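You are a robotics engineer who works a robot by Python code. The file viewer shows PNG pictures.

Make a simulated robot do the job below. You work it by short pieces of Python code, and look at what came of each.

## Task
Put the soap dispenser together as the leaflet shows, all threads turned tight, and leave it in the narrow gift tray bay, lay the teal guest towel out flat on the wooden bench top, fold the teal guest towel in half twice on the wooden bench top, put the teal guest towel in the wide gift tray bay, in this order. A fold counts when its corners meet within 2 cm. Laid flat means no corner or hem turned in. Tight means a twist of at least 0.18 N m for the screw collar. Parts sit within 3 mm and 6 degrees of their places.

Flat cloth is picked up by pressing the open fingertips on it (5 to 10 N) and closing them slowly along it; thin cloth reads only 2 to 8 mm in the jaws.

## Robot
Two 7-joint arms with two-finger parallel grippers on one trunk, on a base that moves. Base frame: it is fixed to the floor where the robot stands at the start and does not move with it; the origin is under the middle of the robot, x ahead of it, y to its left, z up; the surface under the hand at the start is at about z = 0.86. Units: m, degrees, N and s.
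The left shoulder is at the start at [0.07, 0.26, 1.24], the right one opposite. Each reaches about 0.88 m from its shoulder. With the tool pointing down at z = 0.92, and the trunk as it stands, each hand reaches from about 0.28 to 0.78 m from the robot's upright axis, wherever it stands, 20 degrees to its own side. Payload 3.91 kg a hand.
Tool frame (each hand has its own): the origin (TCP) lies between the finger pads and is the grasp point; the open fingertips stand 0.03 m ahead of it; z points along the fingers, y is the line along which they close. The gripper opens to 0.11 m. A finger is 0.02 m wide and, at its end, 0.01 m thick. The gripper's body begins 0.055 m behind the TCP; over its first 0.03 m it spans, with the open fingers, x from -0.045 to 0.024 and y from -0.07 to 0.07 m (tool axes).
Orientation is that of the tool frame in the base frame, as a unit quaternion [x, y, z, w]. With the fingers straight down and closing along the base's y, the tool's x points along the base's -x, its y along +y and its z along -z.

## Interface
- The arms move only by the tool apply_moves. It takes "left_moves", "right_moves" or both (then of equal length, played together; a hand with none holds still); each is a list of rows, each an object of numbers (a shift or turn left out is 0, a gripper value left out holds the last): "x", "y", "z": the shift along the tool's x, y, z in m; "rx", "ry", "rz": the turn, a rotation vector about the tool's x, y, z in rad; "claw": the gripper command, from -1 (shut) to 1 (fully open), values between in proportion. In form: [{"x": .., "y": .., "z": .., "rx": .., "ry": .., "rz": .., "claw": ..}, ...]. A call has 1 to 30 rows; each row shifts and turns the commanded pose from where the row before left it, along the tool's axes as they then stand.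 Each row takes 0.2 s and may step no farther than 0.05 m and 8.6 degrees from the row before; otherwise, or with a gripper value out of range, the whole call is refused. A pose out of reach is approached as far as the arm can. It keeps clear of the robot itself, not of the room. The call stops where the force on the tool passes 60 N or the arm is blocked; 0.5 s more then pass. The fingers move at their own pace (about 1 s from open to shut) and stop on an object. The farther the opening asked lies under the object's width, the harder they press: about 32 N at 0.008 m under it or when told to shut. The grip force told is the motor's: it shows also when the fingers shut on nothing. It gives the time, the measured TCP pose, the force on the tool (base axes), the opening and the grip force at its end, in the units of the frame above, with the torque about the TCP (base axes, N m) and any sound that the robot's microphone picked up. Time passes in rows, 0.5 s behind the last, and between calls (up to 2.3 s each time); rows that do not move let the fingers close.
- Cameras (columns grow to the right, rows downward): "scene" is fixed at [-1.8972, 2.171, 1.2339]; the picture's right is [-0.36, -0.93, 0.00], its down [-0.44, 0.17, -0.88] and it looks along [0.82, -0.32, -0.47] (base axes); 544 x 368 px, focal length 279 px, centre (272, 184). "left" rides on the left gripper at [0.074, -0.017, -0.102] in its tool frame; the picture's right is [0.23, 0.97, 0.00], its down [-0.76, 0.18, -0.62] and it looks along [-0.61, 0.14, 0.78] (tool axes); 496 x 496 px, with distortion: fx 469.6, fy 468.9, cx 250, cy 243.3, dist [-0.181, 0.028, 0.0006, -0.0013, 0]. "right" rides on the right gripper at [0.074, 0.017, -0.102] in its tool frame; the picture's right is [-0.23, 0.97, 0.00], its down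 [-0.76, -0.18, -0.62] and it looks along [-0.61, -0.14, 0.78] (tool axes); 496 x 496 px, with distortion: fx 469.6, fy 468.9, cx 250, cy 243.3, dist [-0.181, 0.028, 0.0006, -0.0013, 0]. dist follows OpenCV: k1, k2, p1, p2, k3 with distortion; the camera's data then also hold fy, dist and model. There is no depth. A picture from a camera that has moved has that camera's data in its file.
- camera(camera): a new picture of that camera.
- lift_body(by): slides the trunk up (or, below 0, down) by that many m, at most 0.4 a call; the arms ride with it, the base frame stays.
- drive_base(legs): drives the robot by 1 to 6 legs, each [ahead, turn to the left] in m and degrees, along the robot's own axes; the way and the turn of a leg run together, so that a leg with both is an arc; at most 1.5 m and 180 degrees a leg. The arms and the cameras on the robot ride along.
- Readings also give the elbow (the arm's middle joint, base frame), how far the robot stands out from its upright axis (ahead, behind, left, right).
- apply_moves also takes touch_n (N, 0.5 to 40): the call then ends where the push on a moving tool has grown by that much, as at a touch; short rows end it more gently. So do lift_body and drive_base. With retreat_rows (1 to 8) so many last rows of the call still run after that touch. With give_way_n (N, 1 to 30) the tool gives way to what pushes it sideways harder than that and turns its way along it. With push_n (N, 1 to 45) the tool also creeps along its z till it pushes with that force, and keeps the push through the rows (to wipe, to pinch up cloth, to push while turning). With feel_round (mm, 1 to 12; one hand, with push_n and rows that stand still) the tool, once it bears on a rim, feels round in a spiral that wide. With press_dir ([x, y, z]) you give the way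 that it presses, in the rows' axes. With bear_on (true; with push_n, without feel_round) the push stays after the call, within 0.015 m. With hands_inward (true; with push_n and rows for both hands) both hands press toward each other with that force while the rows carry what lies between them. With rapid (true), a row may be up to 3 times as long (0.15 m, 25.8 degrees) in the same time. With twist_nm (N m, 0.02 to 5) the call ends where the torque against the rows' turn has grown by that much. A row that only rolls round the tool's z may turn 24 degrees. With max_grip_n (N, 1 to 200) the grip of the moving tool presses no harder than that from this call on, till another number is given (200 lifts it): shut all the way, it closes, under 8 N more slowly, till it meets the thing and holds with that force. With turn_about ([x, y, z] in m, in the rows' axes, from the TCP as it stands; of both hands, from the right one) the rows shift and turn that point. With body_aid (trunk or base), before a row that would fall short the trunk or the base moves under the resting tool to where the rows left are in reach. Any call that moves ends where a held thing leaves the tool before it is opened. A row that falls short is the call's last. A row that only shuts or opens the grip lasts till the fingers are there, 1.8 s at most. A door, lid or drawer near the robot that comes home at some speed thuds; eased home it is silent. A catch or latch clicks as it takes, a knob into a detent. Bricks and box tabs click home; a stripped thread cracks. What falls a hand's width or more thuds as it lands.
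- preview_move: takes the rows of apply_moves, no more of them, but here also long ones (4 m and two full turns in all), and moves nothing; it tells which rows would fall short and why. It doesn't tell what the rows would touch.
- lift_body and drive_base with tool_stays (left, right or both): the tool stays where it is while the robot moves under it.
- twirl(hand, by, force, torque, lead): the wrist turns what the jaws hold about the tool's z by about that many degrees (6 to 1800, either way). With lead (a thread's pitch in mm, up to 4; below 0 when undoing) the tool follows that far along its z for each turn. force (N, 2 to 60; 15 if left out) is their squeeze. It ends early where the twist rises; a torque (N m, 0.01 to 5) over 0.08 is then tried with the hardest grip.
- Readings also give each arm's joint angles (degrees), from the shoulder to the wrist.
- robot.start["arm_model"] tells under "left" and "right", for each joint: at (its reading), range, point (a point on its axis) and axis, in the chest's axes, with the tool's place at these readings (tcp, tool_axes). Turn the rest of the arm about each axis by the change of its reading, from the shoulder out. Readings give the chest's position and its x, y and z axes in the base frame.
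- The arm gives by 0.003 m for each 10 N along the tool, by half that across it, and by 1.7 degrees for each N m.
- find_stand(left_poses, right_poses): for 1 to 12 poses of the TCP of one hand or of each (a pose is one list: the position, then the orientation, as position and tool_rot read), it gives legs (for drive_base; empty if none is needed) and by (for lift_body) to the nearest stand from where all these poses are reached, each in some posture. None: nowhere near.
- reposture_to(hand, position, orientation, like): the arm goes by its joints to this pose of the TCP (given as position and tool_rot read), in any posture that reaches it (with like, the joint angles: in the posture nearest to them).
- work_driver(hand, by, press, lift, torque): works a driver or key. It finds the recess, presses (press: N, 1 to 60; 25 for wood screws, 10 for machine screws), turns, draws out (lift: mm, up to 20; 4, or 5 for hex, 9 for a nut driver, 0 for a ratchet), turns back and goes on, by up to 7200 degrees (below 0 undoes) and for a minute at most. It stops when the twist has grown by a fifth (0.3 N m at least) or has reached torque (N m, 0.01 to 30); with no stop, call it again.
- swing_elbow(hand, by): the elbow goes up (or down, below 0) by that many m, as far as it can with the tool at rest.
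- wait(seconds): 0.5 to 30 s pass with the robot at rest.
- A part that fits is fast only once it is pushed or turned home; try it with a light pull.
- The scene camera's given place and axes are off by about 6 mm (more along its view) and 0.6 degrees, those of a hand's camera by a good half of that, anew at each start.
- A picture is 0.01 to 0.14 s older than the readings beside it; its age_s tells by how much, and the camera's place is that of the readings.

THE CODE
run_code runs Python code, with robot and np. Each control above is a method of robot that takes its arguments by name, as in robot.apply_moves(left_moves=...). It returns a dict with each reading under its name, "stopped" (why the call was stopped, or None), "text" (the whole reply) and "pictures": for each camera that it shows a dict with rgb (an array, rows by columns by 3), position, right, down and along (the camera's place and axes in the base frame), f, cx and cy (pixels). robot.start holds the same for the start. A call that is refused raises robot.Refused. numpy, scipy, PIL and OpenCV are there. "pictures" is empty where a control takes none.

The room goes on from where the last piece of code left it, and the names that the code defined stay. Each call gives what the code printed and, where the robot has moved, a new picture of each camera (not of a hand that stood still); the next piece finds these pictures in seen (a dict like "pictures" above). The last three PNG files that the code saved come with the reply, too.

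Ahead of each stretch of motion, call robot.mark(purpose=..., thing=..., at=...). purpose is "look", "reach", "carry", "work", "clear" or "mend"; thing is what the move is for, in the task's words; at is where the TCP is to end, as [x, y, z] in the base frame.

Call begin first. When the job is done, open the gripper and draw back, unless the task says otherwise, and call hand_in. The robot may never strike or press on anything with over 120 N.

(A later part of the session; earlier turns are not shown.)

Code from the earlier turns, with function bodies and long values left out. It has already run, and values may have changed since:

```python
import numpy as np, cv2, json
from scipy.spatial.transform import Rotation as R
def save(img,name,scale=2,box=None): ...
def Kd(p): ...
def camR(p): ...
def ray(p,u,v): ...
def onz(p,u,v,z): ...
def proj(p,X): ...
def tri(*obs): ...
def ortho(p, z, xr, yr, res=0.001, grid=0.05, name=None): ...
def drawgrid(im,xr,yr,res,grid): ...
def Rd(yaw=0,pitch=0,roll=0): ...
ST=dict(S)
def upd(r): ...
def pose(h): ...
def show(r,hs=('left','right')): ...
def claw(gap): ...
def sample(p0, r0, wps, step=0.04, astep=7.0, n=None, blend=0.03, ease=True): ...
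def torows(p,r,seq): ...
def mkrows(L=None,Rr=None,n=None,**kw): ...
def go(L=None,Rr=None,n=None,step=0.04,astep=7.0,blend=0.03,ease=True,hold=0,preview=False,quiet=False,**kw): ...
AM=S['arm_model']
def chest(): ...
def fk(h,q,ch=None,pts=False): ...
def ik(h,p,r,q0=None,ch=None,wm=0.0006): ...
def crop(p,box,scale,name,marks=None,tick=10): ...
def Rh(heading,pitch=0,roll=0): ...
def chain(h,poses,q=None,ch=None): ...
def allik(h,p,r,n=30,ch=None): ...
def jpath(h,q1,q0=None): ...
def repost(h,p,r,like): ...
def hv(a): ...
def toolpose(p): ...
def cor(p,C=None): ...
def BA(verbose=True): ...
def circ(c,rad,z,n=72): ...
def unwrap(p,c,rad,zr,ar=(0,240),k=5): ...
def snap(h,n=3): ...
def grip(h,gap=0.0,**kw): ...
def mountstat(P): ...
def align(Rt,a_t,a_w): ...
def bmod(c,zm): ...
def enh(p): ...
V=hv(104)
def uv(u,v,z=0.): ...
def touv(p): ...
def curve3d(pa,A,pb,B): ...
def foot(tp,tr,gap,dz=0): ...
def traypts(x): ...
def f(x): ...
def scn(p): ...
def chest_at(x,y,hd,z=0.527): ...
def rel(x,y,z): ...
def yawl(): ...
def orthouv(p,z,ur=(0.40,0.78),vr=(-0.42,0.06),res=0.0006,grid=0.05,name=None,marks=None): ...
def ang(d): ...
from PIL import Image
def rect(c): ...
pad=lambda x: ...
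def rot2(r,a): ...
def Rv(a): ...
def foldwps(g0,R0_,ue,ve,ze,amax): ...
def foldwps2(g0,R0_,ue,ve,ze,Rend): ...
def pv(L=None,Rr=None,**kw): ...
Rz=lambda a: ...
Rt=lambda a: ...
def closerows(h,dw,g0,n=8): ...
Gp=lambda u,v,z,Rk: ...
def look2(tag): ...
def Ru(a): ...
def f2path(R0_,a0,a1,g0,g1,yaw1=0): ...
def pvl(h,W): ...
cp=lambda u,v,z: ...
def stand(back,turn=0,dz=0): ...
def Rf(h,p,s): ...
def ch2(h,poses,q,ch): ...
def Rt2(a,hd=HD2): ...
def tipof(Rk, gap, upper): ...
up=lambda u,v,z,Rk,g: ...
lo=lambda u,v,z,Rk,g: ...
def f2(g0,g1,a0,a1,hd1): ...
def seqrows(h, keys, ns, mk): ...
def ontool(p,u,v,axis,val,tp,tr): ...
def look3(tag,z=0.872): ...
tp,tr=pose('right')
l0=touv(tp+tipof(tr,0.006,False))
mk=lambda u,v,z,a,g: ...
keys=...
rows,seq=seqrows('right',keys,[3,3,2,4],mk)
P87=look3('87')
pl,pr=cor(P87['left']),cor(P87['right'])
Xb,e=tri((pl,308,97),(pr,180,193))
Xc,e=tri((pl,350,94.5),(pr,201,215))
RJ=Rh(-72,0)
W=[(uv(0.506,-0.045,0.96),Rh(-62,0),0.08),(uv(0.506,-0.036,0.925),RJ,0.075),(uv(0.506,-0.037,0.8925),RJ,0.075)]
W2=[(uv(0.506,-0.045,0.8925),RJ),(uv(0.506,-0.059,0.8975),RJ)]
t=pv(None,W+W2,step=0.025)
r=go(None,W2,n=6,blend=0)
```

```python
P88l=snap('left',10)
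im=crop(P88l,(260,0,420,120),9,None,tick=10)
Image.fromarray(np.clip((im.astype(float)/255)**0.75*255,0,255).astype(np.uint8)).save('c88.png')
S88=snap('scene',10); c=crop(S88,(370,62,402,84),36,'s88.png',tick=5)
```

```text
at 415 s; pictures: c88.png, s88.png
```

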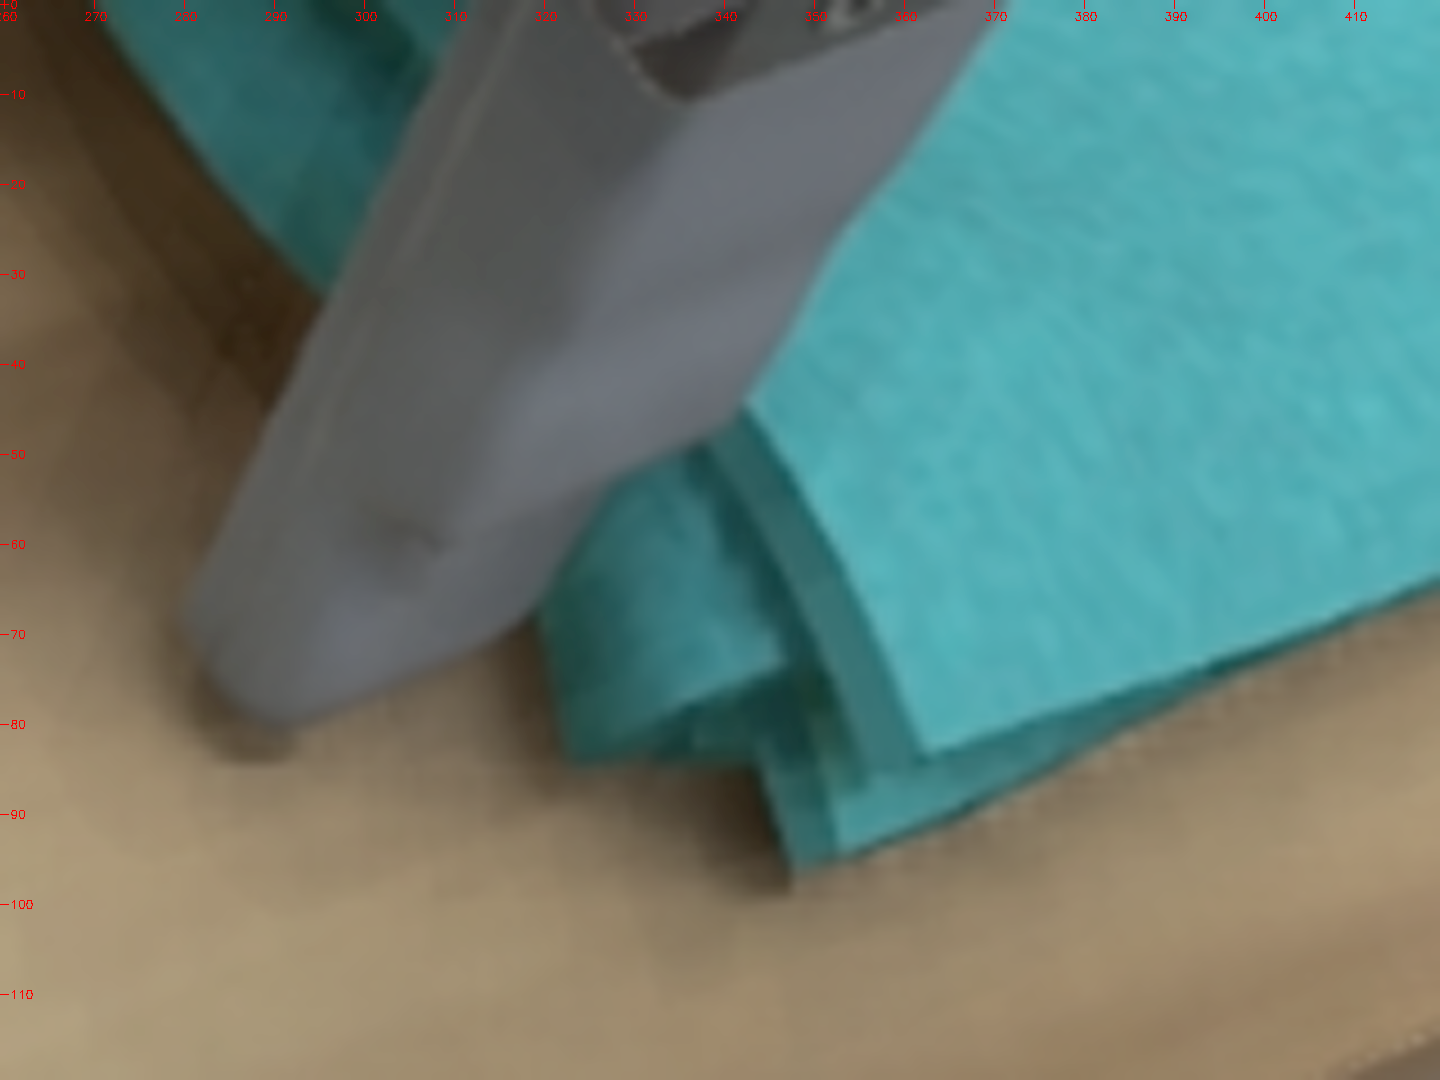

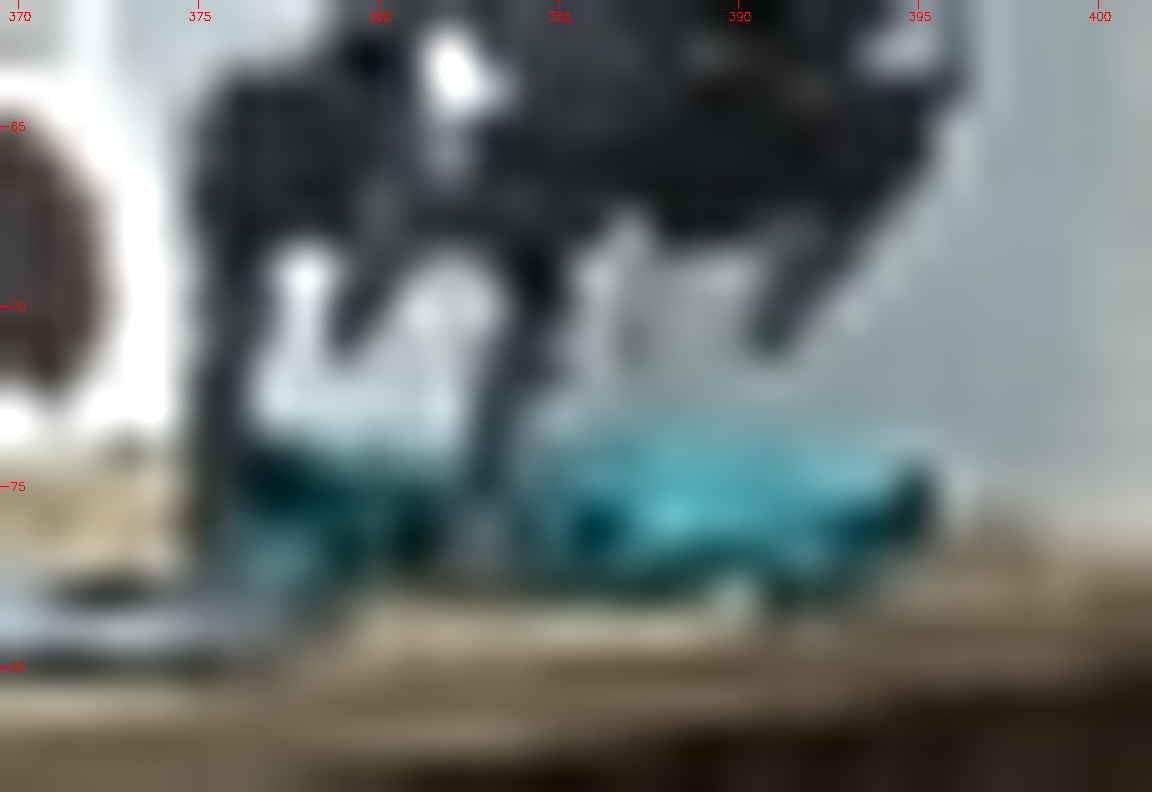

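```python
tp=pose('right')[0]
W=[(tp+[0,0,0.014]-V*0.003,None),(tp+[0,0,0.035]-V*0.004,None),(tp+[0,0,0.075]-V*0.01,None)]
robot.mark(purpose='clear',thing='teal guest towel',at=[float(x) for x in W[-1][0]])
r=go(None,W,step=0.008,blend=0.005,hold=2)
P89=look3('89')
im=crop(P89['left'],(260,0,420,120),9,None,tick=10)
Image.fromarray(np.clip((im.astype(float)/255)**0.75*255,0,255).astype(np.uint8)).save('c89.png')
```

```text
t 418.1 stopped: None
  right [0.5071 0.059  0.9722] ypr [ 1.081e+02  3.000e-01 -1.000e-01] F [0.4, 0.9, 0.7] T [0.04, 0.02, -0.03] gap 0.075 gf 0.0 q [101.9, -2.2, -113.4, 77.9, -68.7, 16.6, 75.7]
at 418 s; pictures: scene, right, p89.png, o89.png, c89.png
```

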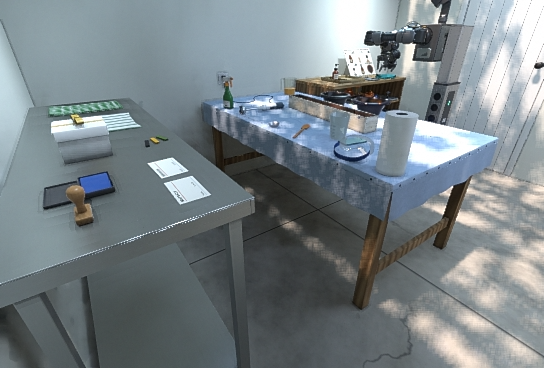

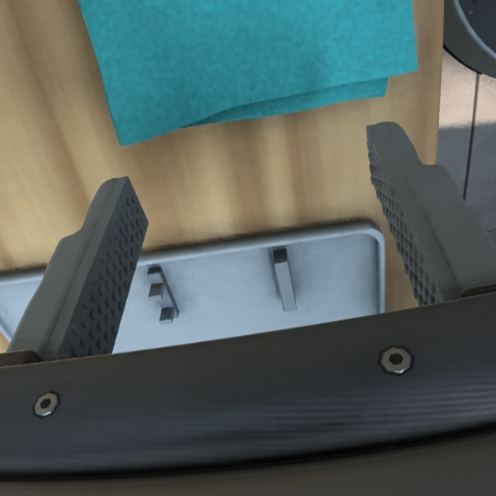

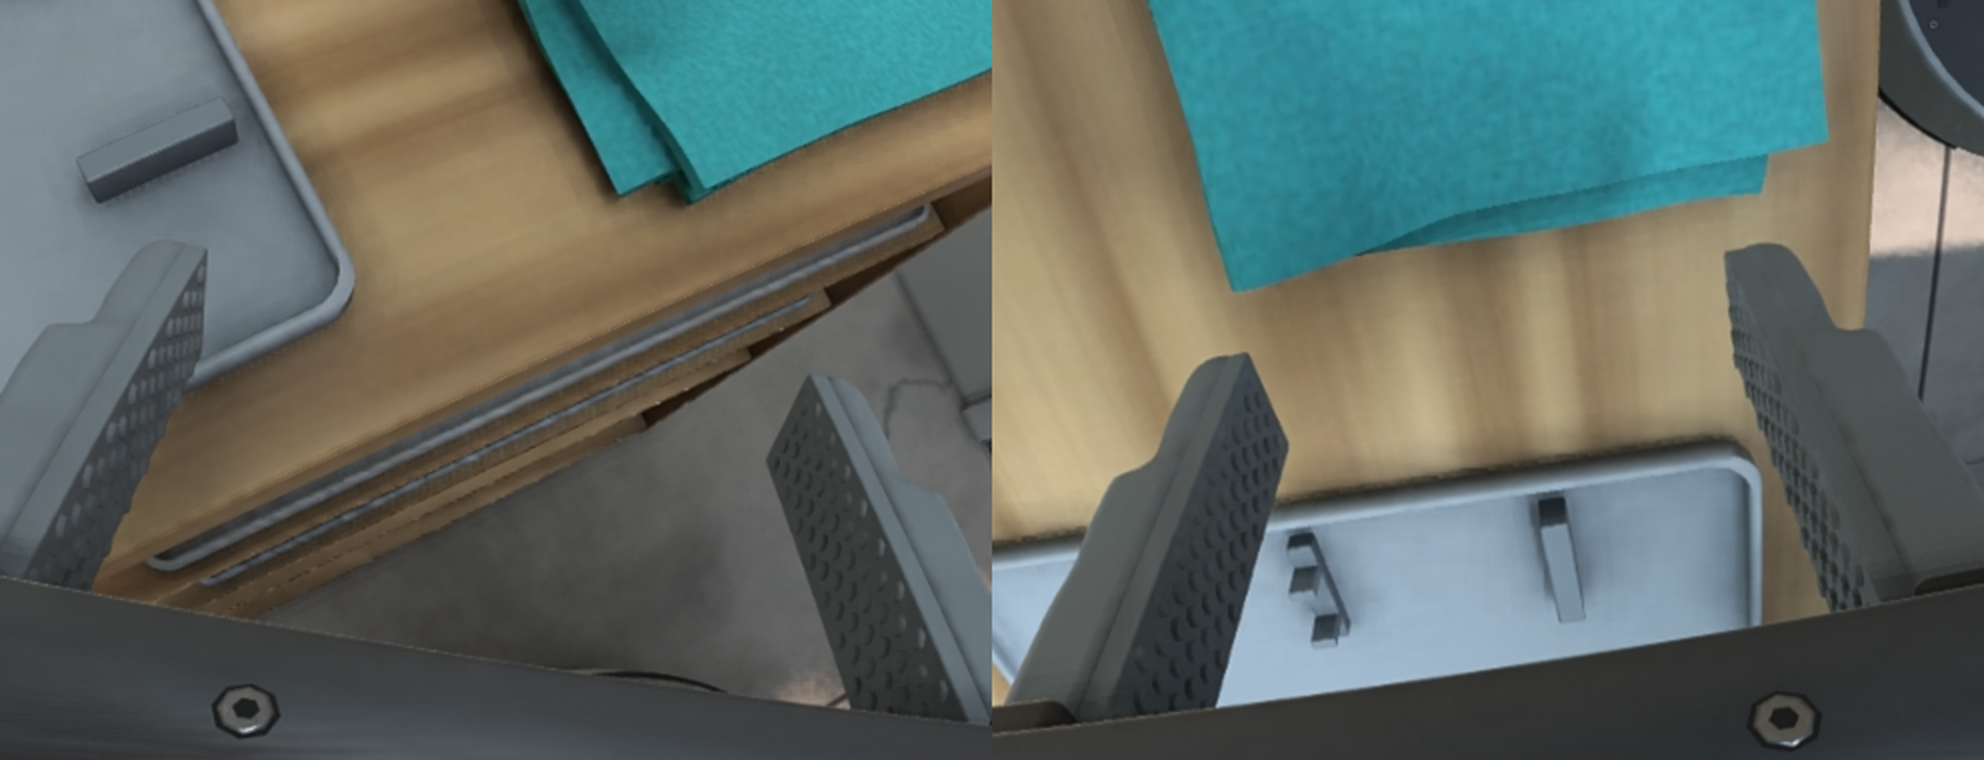

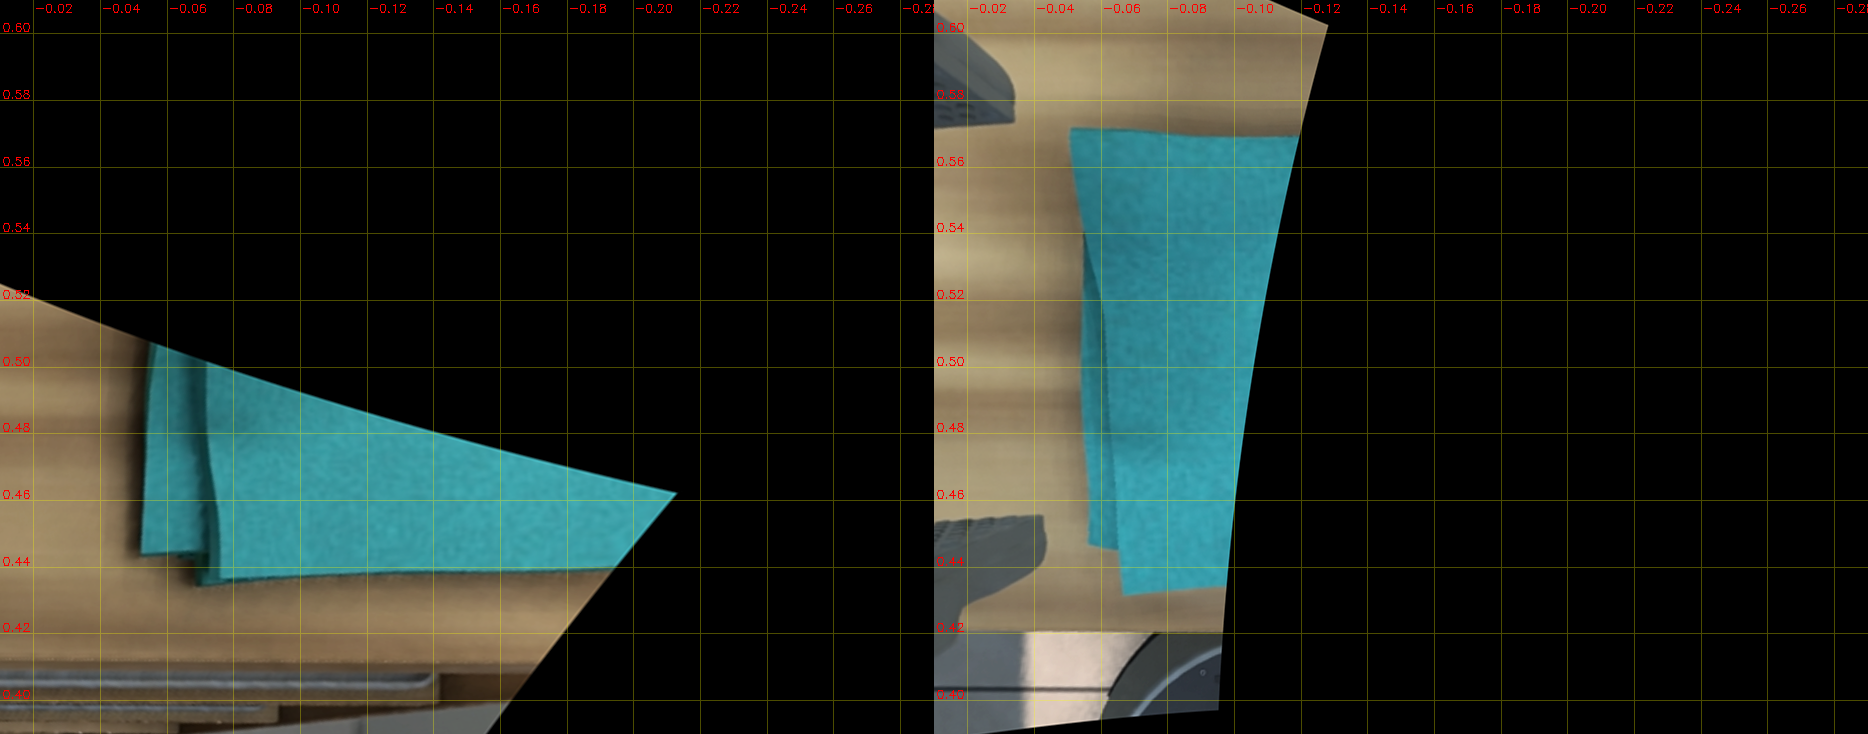

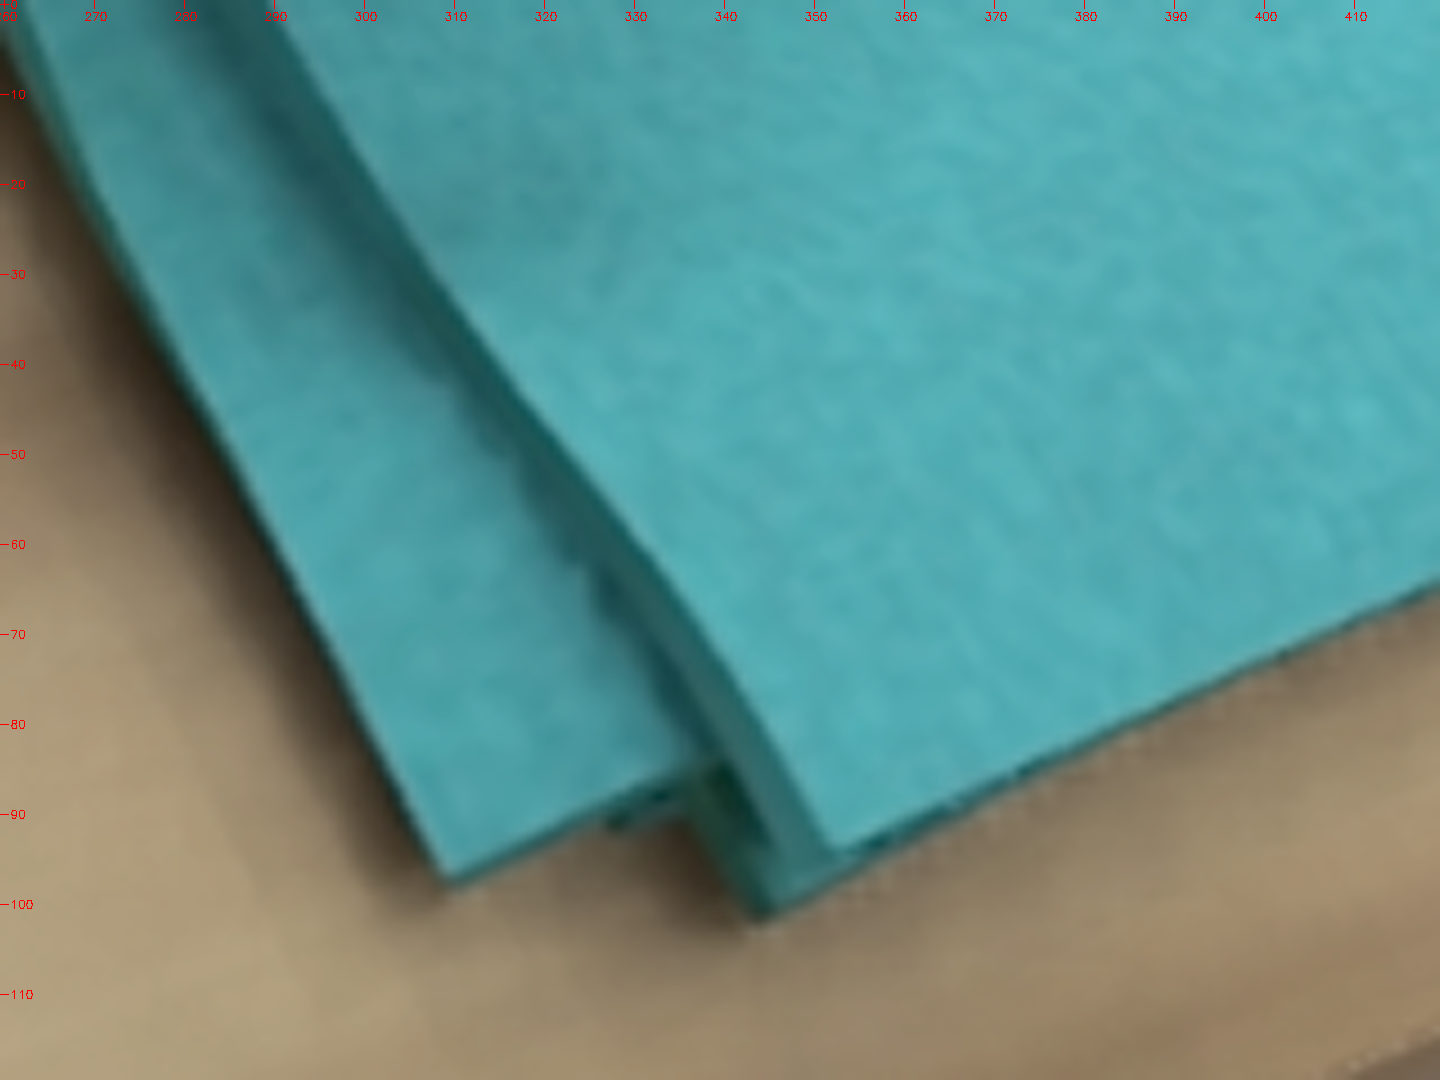

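```python
pl,pr=cor(P89['left']),cor(P89['right'])
Xb,e=tri((pl,309.5,97),(pr,384,96)); print('B top',touv(Xb),e)
Xc,e=tri((pl,352,94),(pr,417,71)); print('C top',touv(Xc),e)
X,e=tri((cor(P87['right']),102,38),(pr,121,145)); print('crease end',touv(X),e)
def Rg(p,h=14): # jaws close in the vertical plane, camera on the right
    ax=np.r_[hv(h-90)[:2],0]; return R.from_rotvec(ax*np.radians(p))*Rh(h-90,0)
print(Rg(70).apply([0,0,1]),Rg(70).apply([1,0,0]))
def tip2(Rk,gap,upper):
    y=Rk.apply([0,1,0]); s=np.sign(y[2])*(1 if upper else -1); return Rk.apply([0,s*gap/2,0.029])
for h in (14,22):
    W=[(uv(0.44,-0.17,0.99),Rg(35,h),0.05),(uv(0.385,-0.21,0.93),Rg(65,h),0.045),(uv(0.405,-0.215,0.872)-tip2(Rg(72,h),0.045,False),Rg(72,h),0.045)]
    print(h,pv(None,W+[(uv(0.47,-0.215,0.876)-tip2(Rg(72,h),0.045,False),Rg(72,h))],step=0.03))
```

```text
B top [ 0.4456 -0.0545  0.8677] [0.0003, 0.0003]
C top [ 0.4344 -0.0698  0.8813] [0.0003, 0.0003]
crease end [ 0.5608 -0.0634  0.8985] [0.0005, 0.0005]
[ 0.91177973  0.22733222 -0.34202014] [ 2.41921896e-01 -9.70295726e-01 -1.66533454e-16]
14 right hand would fall short: row 8, 9, 10, 11 (row 8: joint 3, 5 at its end (1 is at the shoulder); short by 0.007 m and 2.0 degrees; another posture of the arm reaches the last pose; with body_aid the robot looks for a place from which the rows are in reach)
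22 right hand would fall short: row 8, 9, 10, 11 (row 8: joint 3, 5 at its end (1 is at the shoulder); short by 0.007 m and 2.0 degrees; another posture of the arm reaches the last pose; with body_aid the robot looks for a place from which the rows are in reach)
at 418 s; pictures: scene
```

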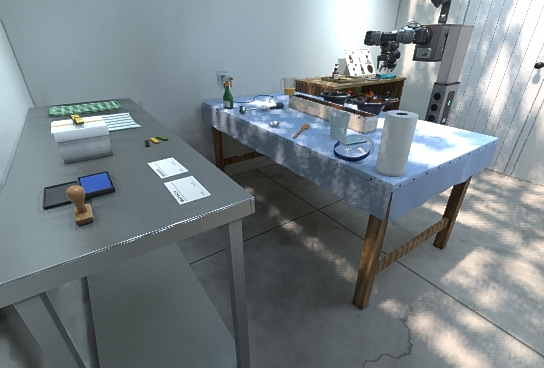

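```python
q0=np.array(ST['right_joint angles'],float); print(q0)
rng=np.random.default_rng(0); lo_,hi_=np.array(AM['right']['range']).T
def sols(h,P_,R_,n=25):
    lo_,hi_=np.array(AM[h]['range']).T; out=[]
    for i in range(n):
        q,e,a=ik(h,P_,R_,lo_+(hi_-lo_)*rng.uniform(.1,.9,7))
        if e<0.001 and a<0.5 and not any(np.abs(q-o).max()<12 for o in out): out.append(q)
    return out
for name,Rk in (('camR',Rg(72,18)),('camL',Rg(72,18)*R.from_rotvec([0,0,np.pi]))):
    P_=uv(0.41,-0.215,0.874)-tip2(Rk,0.045,False)
    for q in sols('right',P_,Rk):
        J=fk('right',q,None,True)[2]; print(name,q,'margin',np.minimum(q-lo_,hi_-q).min(),'elbow',np.round(touv(J[3]),2))
```

```text
[ 101.9   -2.2 -113.4   77.9  -68.7   16.6   75.7]
camR [  -4.   20.  -53.  131.   60.  -38. -105.] margin 13.0 elbow [ 0.01 -0.41  0.88]
camR [ -18.    4.  -26.  132.   28.  -38. -106.] margin 12.0 elbow [-0.07 -0.31  0.87]
camR [ -12.   13.  -39.  131.   44.  -38. -106.] margin 13.0 elbow [-0.03 -0.37  0.87]
camR [  63.   29. -113.  131.  -59. -115.   75.] margin 0.0 elbow [ 0.32 -0.47  1.07]
camL [-13.  11. -36. 131.  41. -38.  74.] margin 13.0 elbow [-0.04 -0.36  0.87]
camL [-20.  -2. -20. 132.  20. -38.  74.] margin 12.0 elbow [-0.08 -0.28  0.88]
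camL [  61.   29. -110.  131.  -61. -115. -105.] margin 0.0 elbow [ 0.31 -0.47  1.06]
camL [ -3.  21. -55. 131.  61. -38.  75.] margin 13.0 elbow [ 0.02 -0.42  0.88]
at 418 s; pictures: none, as the robot has not moved
```

```python
Rin=Rg(82,16)
Pin=uv(0.355,-0.222,0.885)-tip2(Rin,0.045,False)
qs=sols('right',Pin,Rin); print(qs)
Wm=[(uv(0.37,-0.27,1.0),Rg(40,16),0.045)]
print(pv(None,Wm,step=0.035))
qm,e,a=ik('right',Wm[0][0],Wm[0][1],q0); print('mid',qm,e,a)
q1,e,a=ik('right',Pin,Rin,[0,20,-55,131,60,-38,-105]); print('end',q1,e,a)
box=np.array([[x,y,z] for x in(-0.045,0.09) for y in(-0.07,0.07) for z in(-0.055,-0.12)]+[[0,0,0.03]])
for s in np.linspace(0,1,11):
    P_,R_,J=fk('right',qm+(q1-qm)*s,None,True); B_=np.array([touv(x) for x in P_+R_.apply(box)])
    print(np.round(touv(P_),3),np.round(R_.apply([0,0,1]),2),'umax',B_[:,0].max().round(2),'zmin',B_[:,2].min().round(2),'elbow',np.round(touv(J[3]),2),'j5',np.round(touv(J[4]),2))
```

```text
[array([ -24.,   15.,  -41.,  133.,   43.,  -17., -105.]), array([ -30.,    7.,  -29.,  133.,   27.,  -17., -104.])]
right hand would fall short: row 8, 9 (row 8: joint 4 at its end (1 is at the shoulder); short by 0.027 m and 4.0 degrees; the last pose is in reach with the trunk moved by 0.1 m; with body_aid the robot looks for a place from which the rows are in reach)
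mid [ 121.   12. -147.  144.  -48.  -47.  112.] 0.0275 4.7
end [ -21.   17.  -45.  133.   48.  -17. -105.] 0.0 0.0
[ 0.395 -0.267  0.99 ] [ 0.55  0.16 -0.82] umax 0.42 zmin 0.97 elbow [ 0.35 -0.37  1.41] j5 [ 0.3  -0.25  1.22]
[ 0.318 -0.168  0.929] [ 0.23  0.35 -0.91] umax 0.39 zmin 0.9 elbow [ 0.38 -0.37  1.33] j5 [ 0.29 -0.22  1.17]
[ 0.236 -0.074  0.917] [-0.08  0.53 -0.84] umax 0.34 zmin 0.89 elbow [ 0.39 -0.37  1.24] j5 [ 0.27 -0.2   1.13]
[0.174 0.005 0.948] [-0.31  0.71 -0.64] umax 0.3 zmin 0.9 elbow [ 0.38 -0.37  1.15] j5 [ 0.25 -0.18  1.1 ]
[0.149 0.063 1.006] [-0.4   0.85 -0.35] umax 0.28 zmin 0.92 elbow [ 0.35 -0.37  1.07] j5 [ 0.23 -0.17  1.08]
[0.165 0.091 1.065] [-0.31  0.95 -0.05] umax 0.29 zmin 0.96 elbow [ 0.3  -0.37  1.  ] j5 [ 0.22 -0.16  1.05]
[0.216 0.086 1.103] [-0.08  0.98  0.17] umax 0.32 zmin 0.97 elbow [ 0.24 -0.38  0.94] j5 [ 0.2  -0.16  1.03]
[0.283 0.048 1.103] [0.24 0.93 0.27] umax 0.36 zmin 0.96 elbow [ 0.16 -0.38  0.9 ] j5 [ 0.17 -0.17  1.  ]
[ 0.338 -0.022  1.062] [0.57 0.79 0.22] umax 0.37 zmin 0.93 elbow [ 0.08 -0.38  0.87] j5 [ 0.15 -0.18  0.97]
[ 0.36  -0.116  0.99 ] [0.83 0.56 0.06] umax 0.39 zmin 0.89 elbow [-0.01 -0.39  0.87] j5 [ 0.11 -0.2   0.95]
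[ 0.333 -0.226  0.91 ] [ 0.96  0.26 -0.14] umax 0.36 zmin 0.85 elbow [-0.09 -0.39  0.89] j5 [ 0.07 -0.23  0.93]
at 418 s; pictures: scene
```

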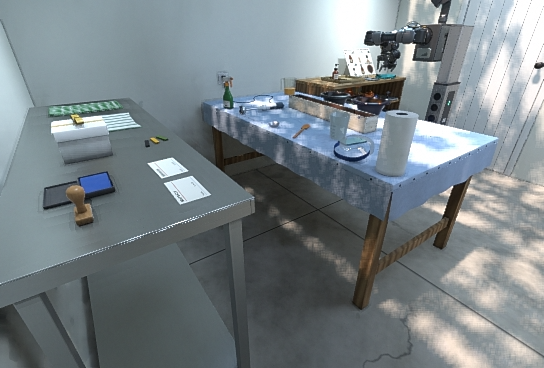

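```python
import inspect
P90=look3('90')
print(pose('left'),pose('right'))
```

```text
(array([0.3669, 0.1213, 0.964 ]), Rotation.from_matrix(array([[ 0.61670549, -0.3776923 ,  0.69066842],
                            [-0.25266495, -0.92593015, -0.28073794],
                            [ 0.74554327, -0.00137507, -0.66645581]]))) (array([0.5071, 0.059 , 0.9722]), Rotation.from_matrix(array([[ 3.10204212e-01, -9.50669531e-01, -8.88837285e-04],
                            [-9.50653516e-01, -3.10204212e-01,  5.58926509e-03],
                            [-5.58926509e-03, -8.88837285e-04, -9.99983985e-01]])))
at 418 s; pictures: p90.png, o90.png
```

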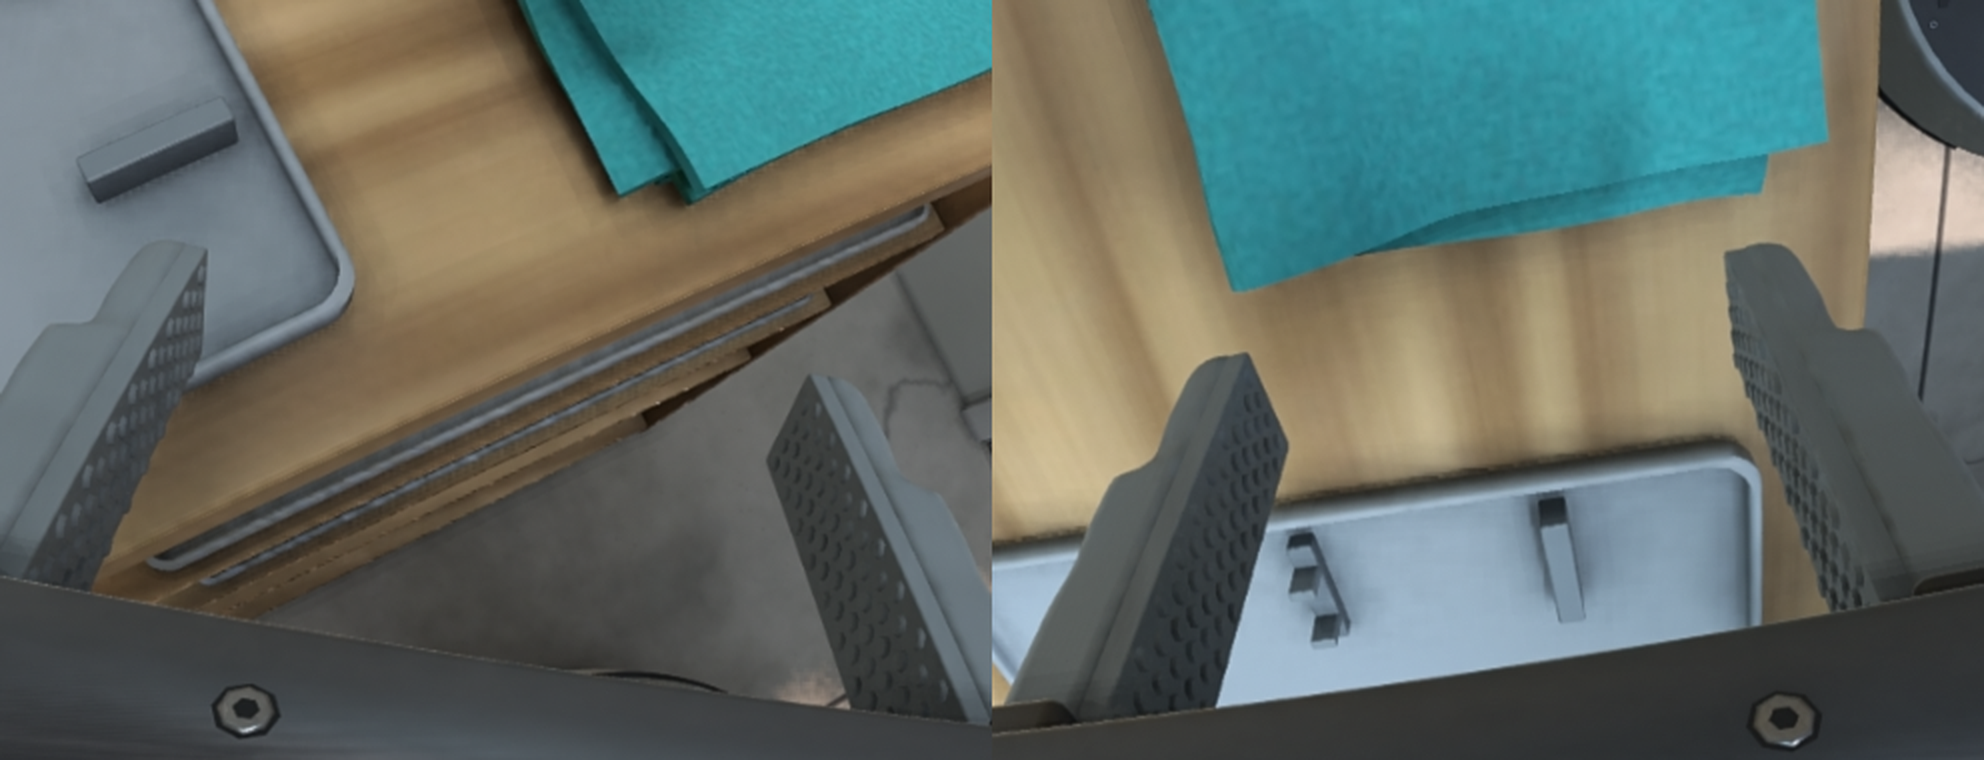

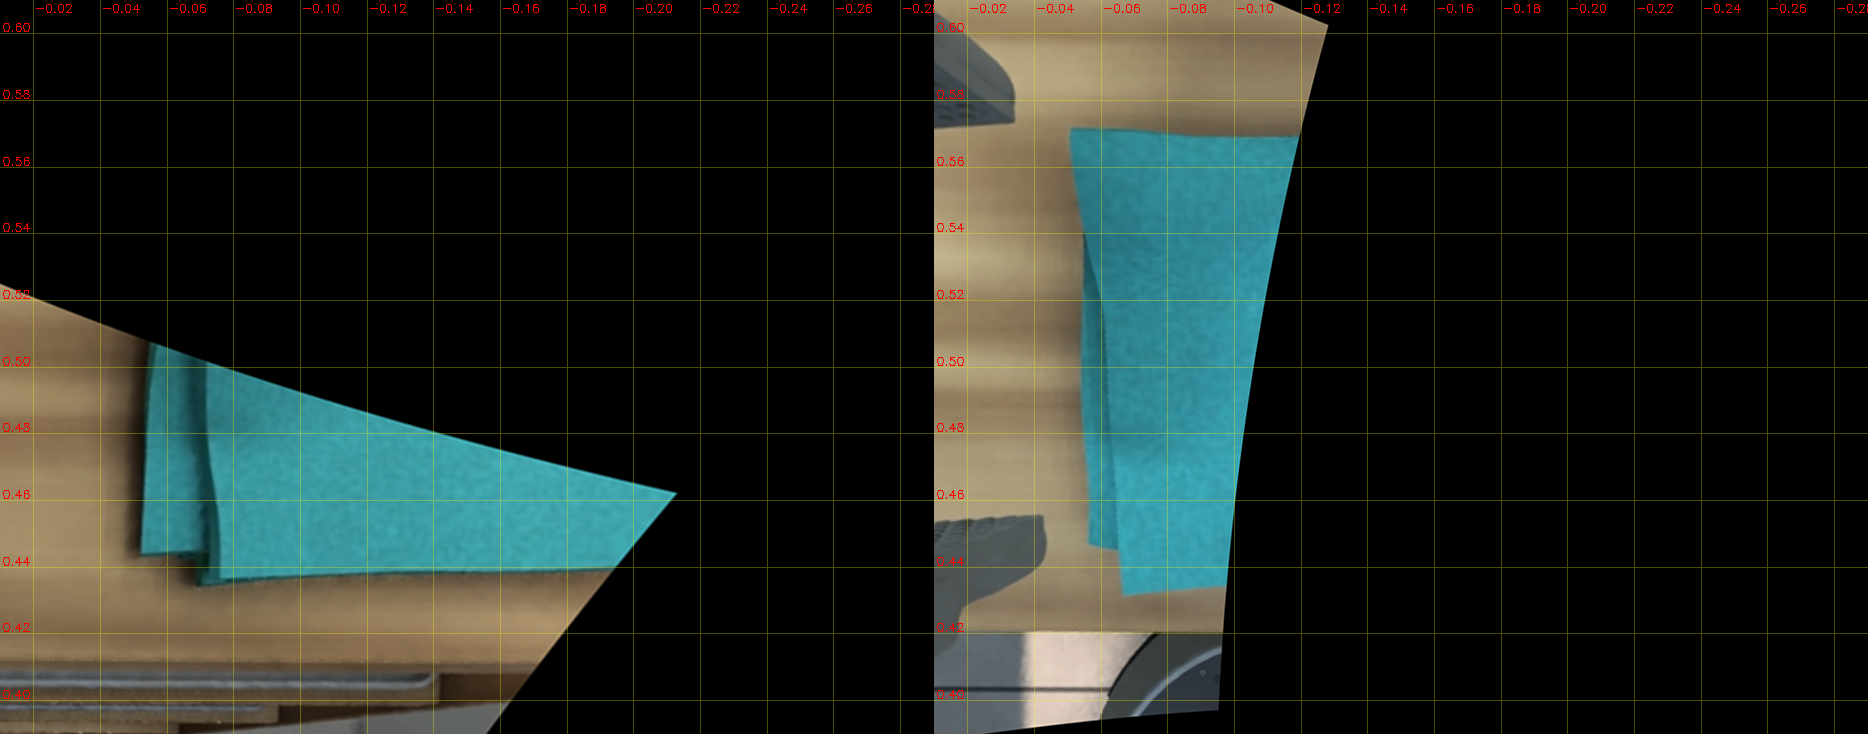

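```python
a=crop(P90['left'],(270,20,390,120),8,None)
b=crop(P90['right'],(100,50,440,170),5,None)
Image.fromarray(a).save('a.png'); Image.fromarray(b).save('b.png')
pl,pr=cor(P90['left']),cor(P90['right'])
print(touv(pl['position']),touv(pr['position']))
```

```text
[0.3757 0.0601 1.0904] [ 0.494  -0.1407  1.0724]
at 418 s; pictures: a.png, b.png
```

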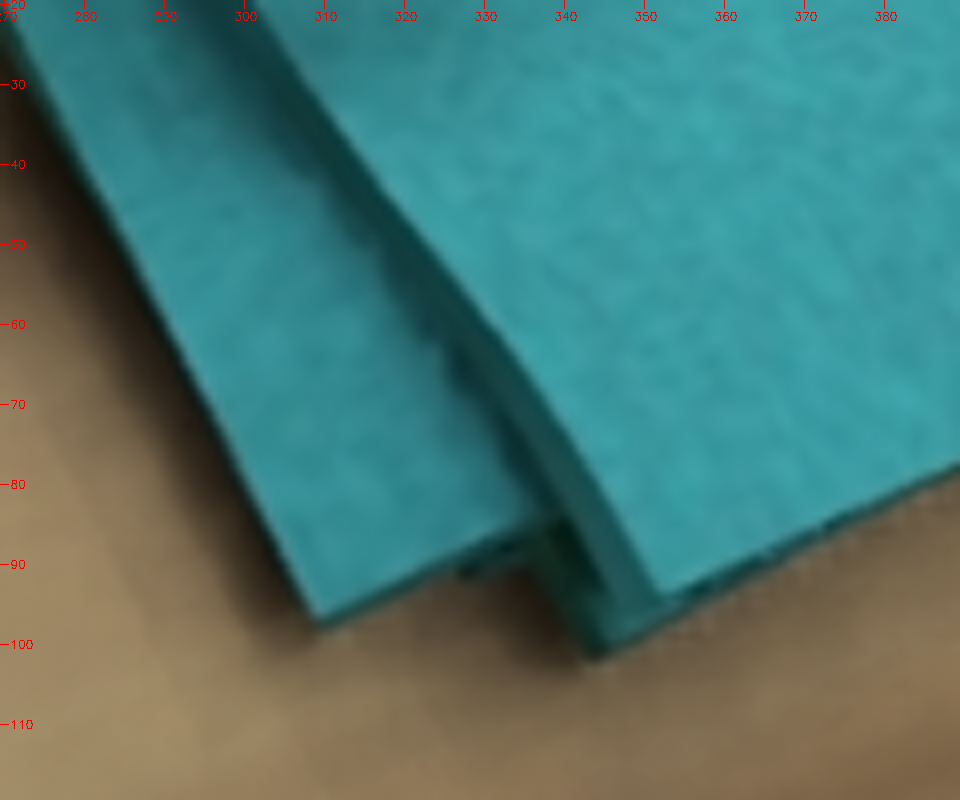

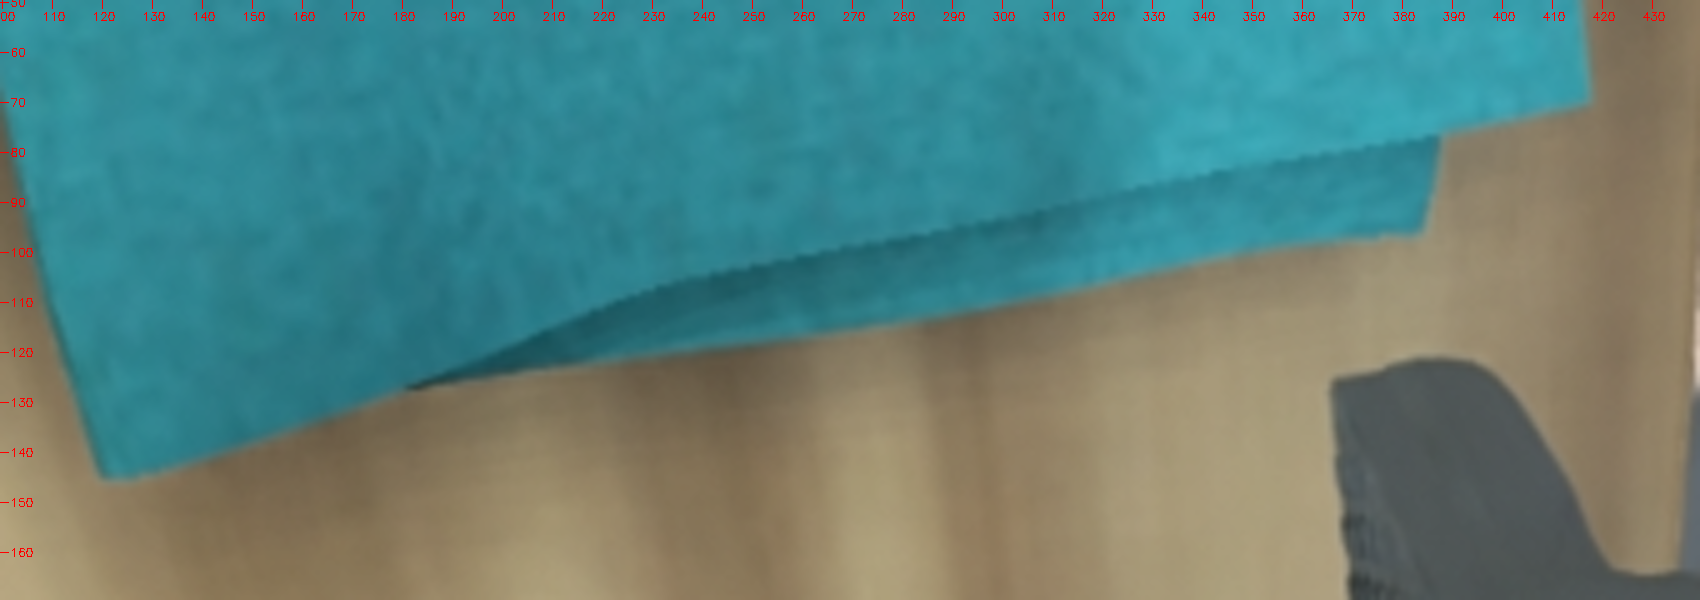

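```python
def match(pl,a,pr,poly):
    # point a in pl, polyline in pr -> best 3D
    best=None
    for (p0,p1) in zip(poly[:-1],poly[1:]):
        for s in np.linspace(0,1,60):
            b=np.array(p0)*(1-s)+np.array(p1)*s
            X,e=tri((pl,*a),(pr,*b))
            r1=ray(pl,*a); d=np.linalg.norm(np.cross(X-np.array(pl['position']),r1))
            if best is None or d<best[0]: best=(d,touv(X),b.round(0))
    return best
polyC=[(417.5,70),(388,76.5),(350,82.5),(320,89),(270,99),(232,107),(182,127),(150,137),(125,145)]
polyB=[(384,96.5),(350,100),(300,110),(250,118),(182,127)]
for a in [(352,93.5),(342,76),(333,61),(318,42),(303,20),(290,0)]: print('C',a,match(pl,a,pr,polyC))
for a in [(309,97),(297,74),(285,49),(271,22)]: print('B',a,match(pl,a,pr,polyB))
for b in [(232,107),(182,127),(150,137),(125,145),(119,143)]:
    print(b,[touv(onz(pr,*b,z)) for z in (0.885,0.895,0.90)])
```

```text
C (352, 93.5) (np.float64(6.131624963339799e-05), array([ 0.4344, -0.0701,  0.8813]), array([418.,  70.]))
C (342, 76) (np.float64(7.0628794690499e-06), array([ 0.4447, -0.0694,  0.8825]), array([394.,  75.]))
C (333, 61) (np.float64(1.3291524573540553e-05), array([ 0.4539, -0.069 ,  0.8829]), array([373.,  79.]))
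C (318, 42) (np.float64(2.95243149558761e-05), array([ 0.4672, -0.0678,  0.8816]), array([341.,  84.]))
C (303, 20) (np.float64(7.890709447168074e-05), array([ 0.4818, -0.0666,  0.8819]), array([307.,  92.]))
C (290, 0) (np.float64(5.401223758298117e-05), array([ 0.4955, -0.066 ,  0.8821]), array([275.,  98.]))
B (309, 97) (np.float64(0.00027692928567021625), array([ 0.4456, -0.0542,  0.8677]), array([384.,  96.]))
B (297, 74) (np.float64(2.947645896823475e-05), array([ 0.4597, -0.0546,  0.8683]), array([355., 100.]))
B (285, 49) (np.float64(5.704758706376822e-05), array([ 0.4747, -0.0546,  0.8705]), array([323., 105.]))
B (271, 22) (np.float64(4.026281209534729e-05), array([ 0.4918, -0.0545,  0.8723]), array([286., 112.]))
(232, 107) [array([ 0.514 , -0.0659,  0.885 ]), array([ 0.5129, -0.0699,  0.895 ]), array([ 0.5124, -0.0719,  0.9   ])]
(182, 127) [array([ 0.537 , -0.0604,  0.885 ]), array([ 0.5347, -0.0647,  0.895 ]), array([ 0.5335, -0.0669,  0.9   ])]
(150, 137) [array([ 0.5521, -0.0583,  0.885 ]), array([ 0.549 , -0.0627,  0.895 ]), array([ 0.5474, -0.0648,  0.9   ])]
(125, 145) [array([ 0.5643, -0.0565,  0.885 ]), array([ 0.5606, -0.061 ,  0.895 ]), array([ 0.5587, -0.0632,  0.9   ])]
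(119, 143) [array([ 0.5667, -0.0579,  0.885 ]), array([ 0.5628, -0.0623,  0.895 ]), array([ 0.5609, -0.0646,  0.9   ])]
at 418 s; pictures: none, as the robot has not moved
```

```python
def cornersL(tag,box=(270,20,390,120),sc=8):
    p=snap('left',4); q=snap('right',3)
    a=crop(p,box,sc,None); b=cv2.resize(q['rgb'][:400],(992,800),interpolation=cv2.INTER_CUBIC)
    H=max(a.shape[0],800); out=np.zeros((H,a.shape[1]+992,3),np.uint8); out[:a.shape[0],:a.shape[1]]=a; out[:800,a.shape[1]:]=b
    Image.fromarray(out).save('c%s.png'%tag); return {'left':p,'right':q}
Rk=Rh(-76,0)
W=[(uv(0.540,-0.086,0.925),Rk),(uv(0.543,-0.086,0.9135),Rk),(uv(0.563,-0.086,0.9135),Rk)]
print(pv(None,W)[:200])
robot.mark(purpose='mend',thing='teal guest towel',at=list(map(float,W[-1][0])))
r=go(None,W,step=0.012,blend=0.008)
P91=cornersL('91')
```

```text
every row is in reach
t 420.4 stopped: None
  right [0.5669 0.0536 0.9133] ypr [ 1.041e+02 -1.000e-01  1.000e-01] F [-0.2, 0.8, 0.3] T [0.0, 0.03, 0.01] gap 0.075 gf 0.0 q [94.7, -6.4, -120.7, 57.1, -65.5, 20.5, 65.5]
at 420 s; pictures: scene, right, c91.png
```

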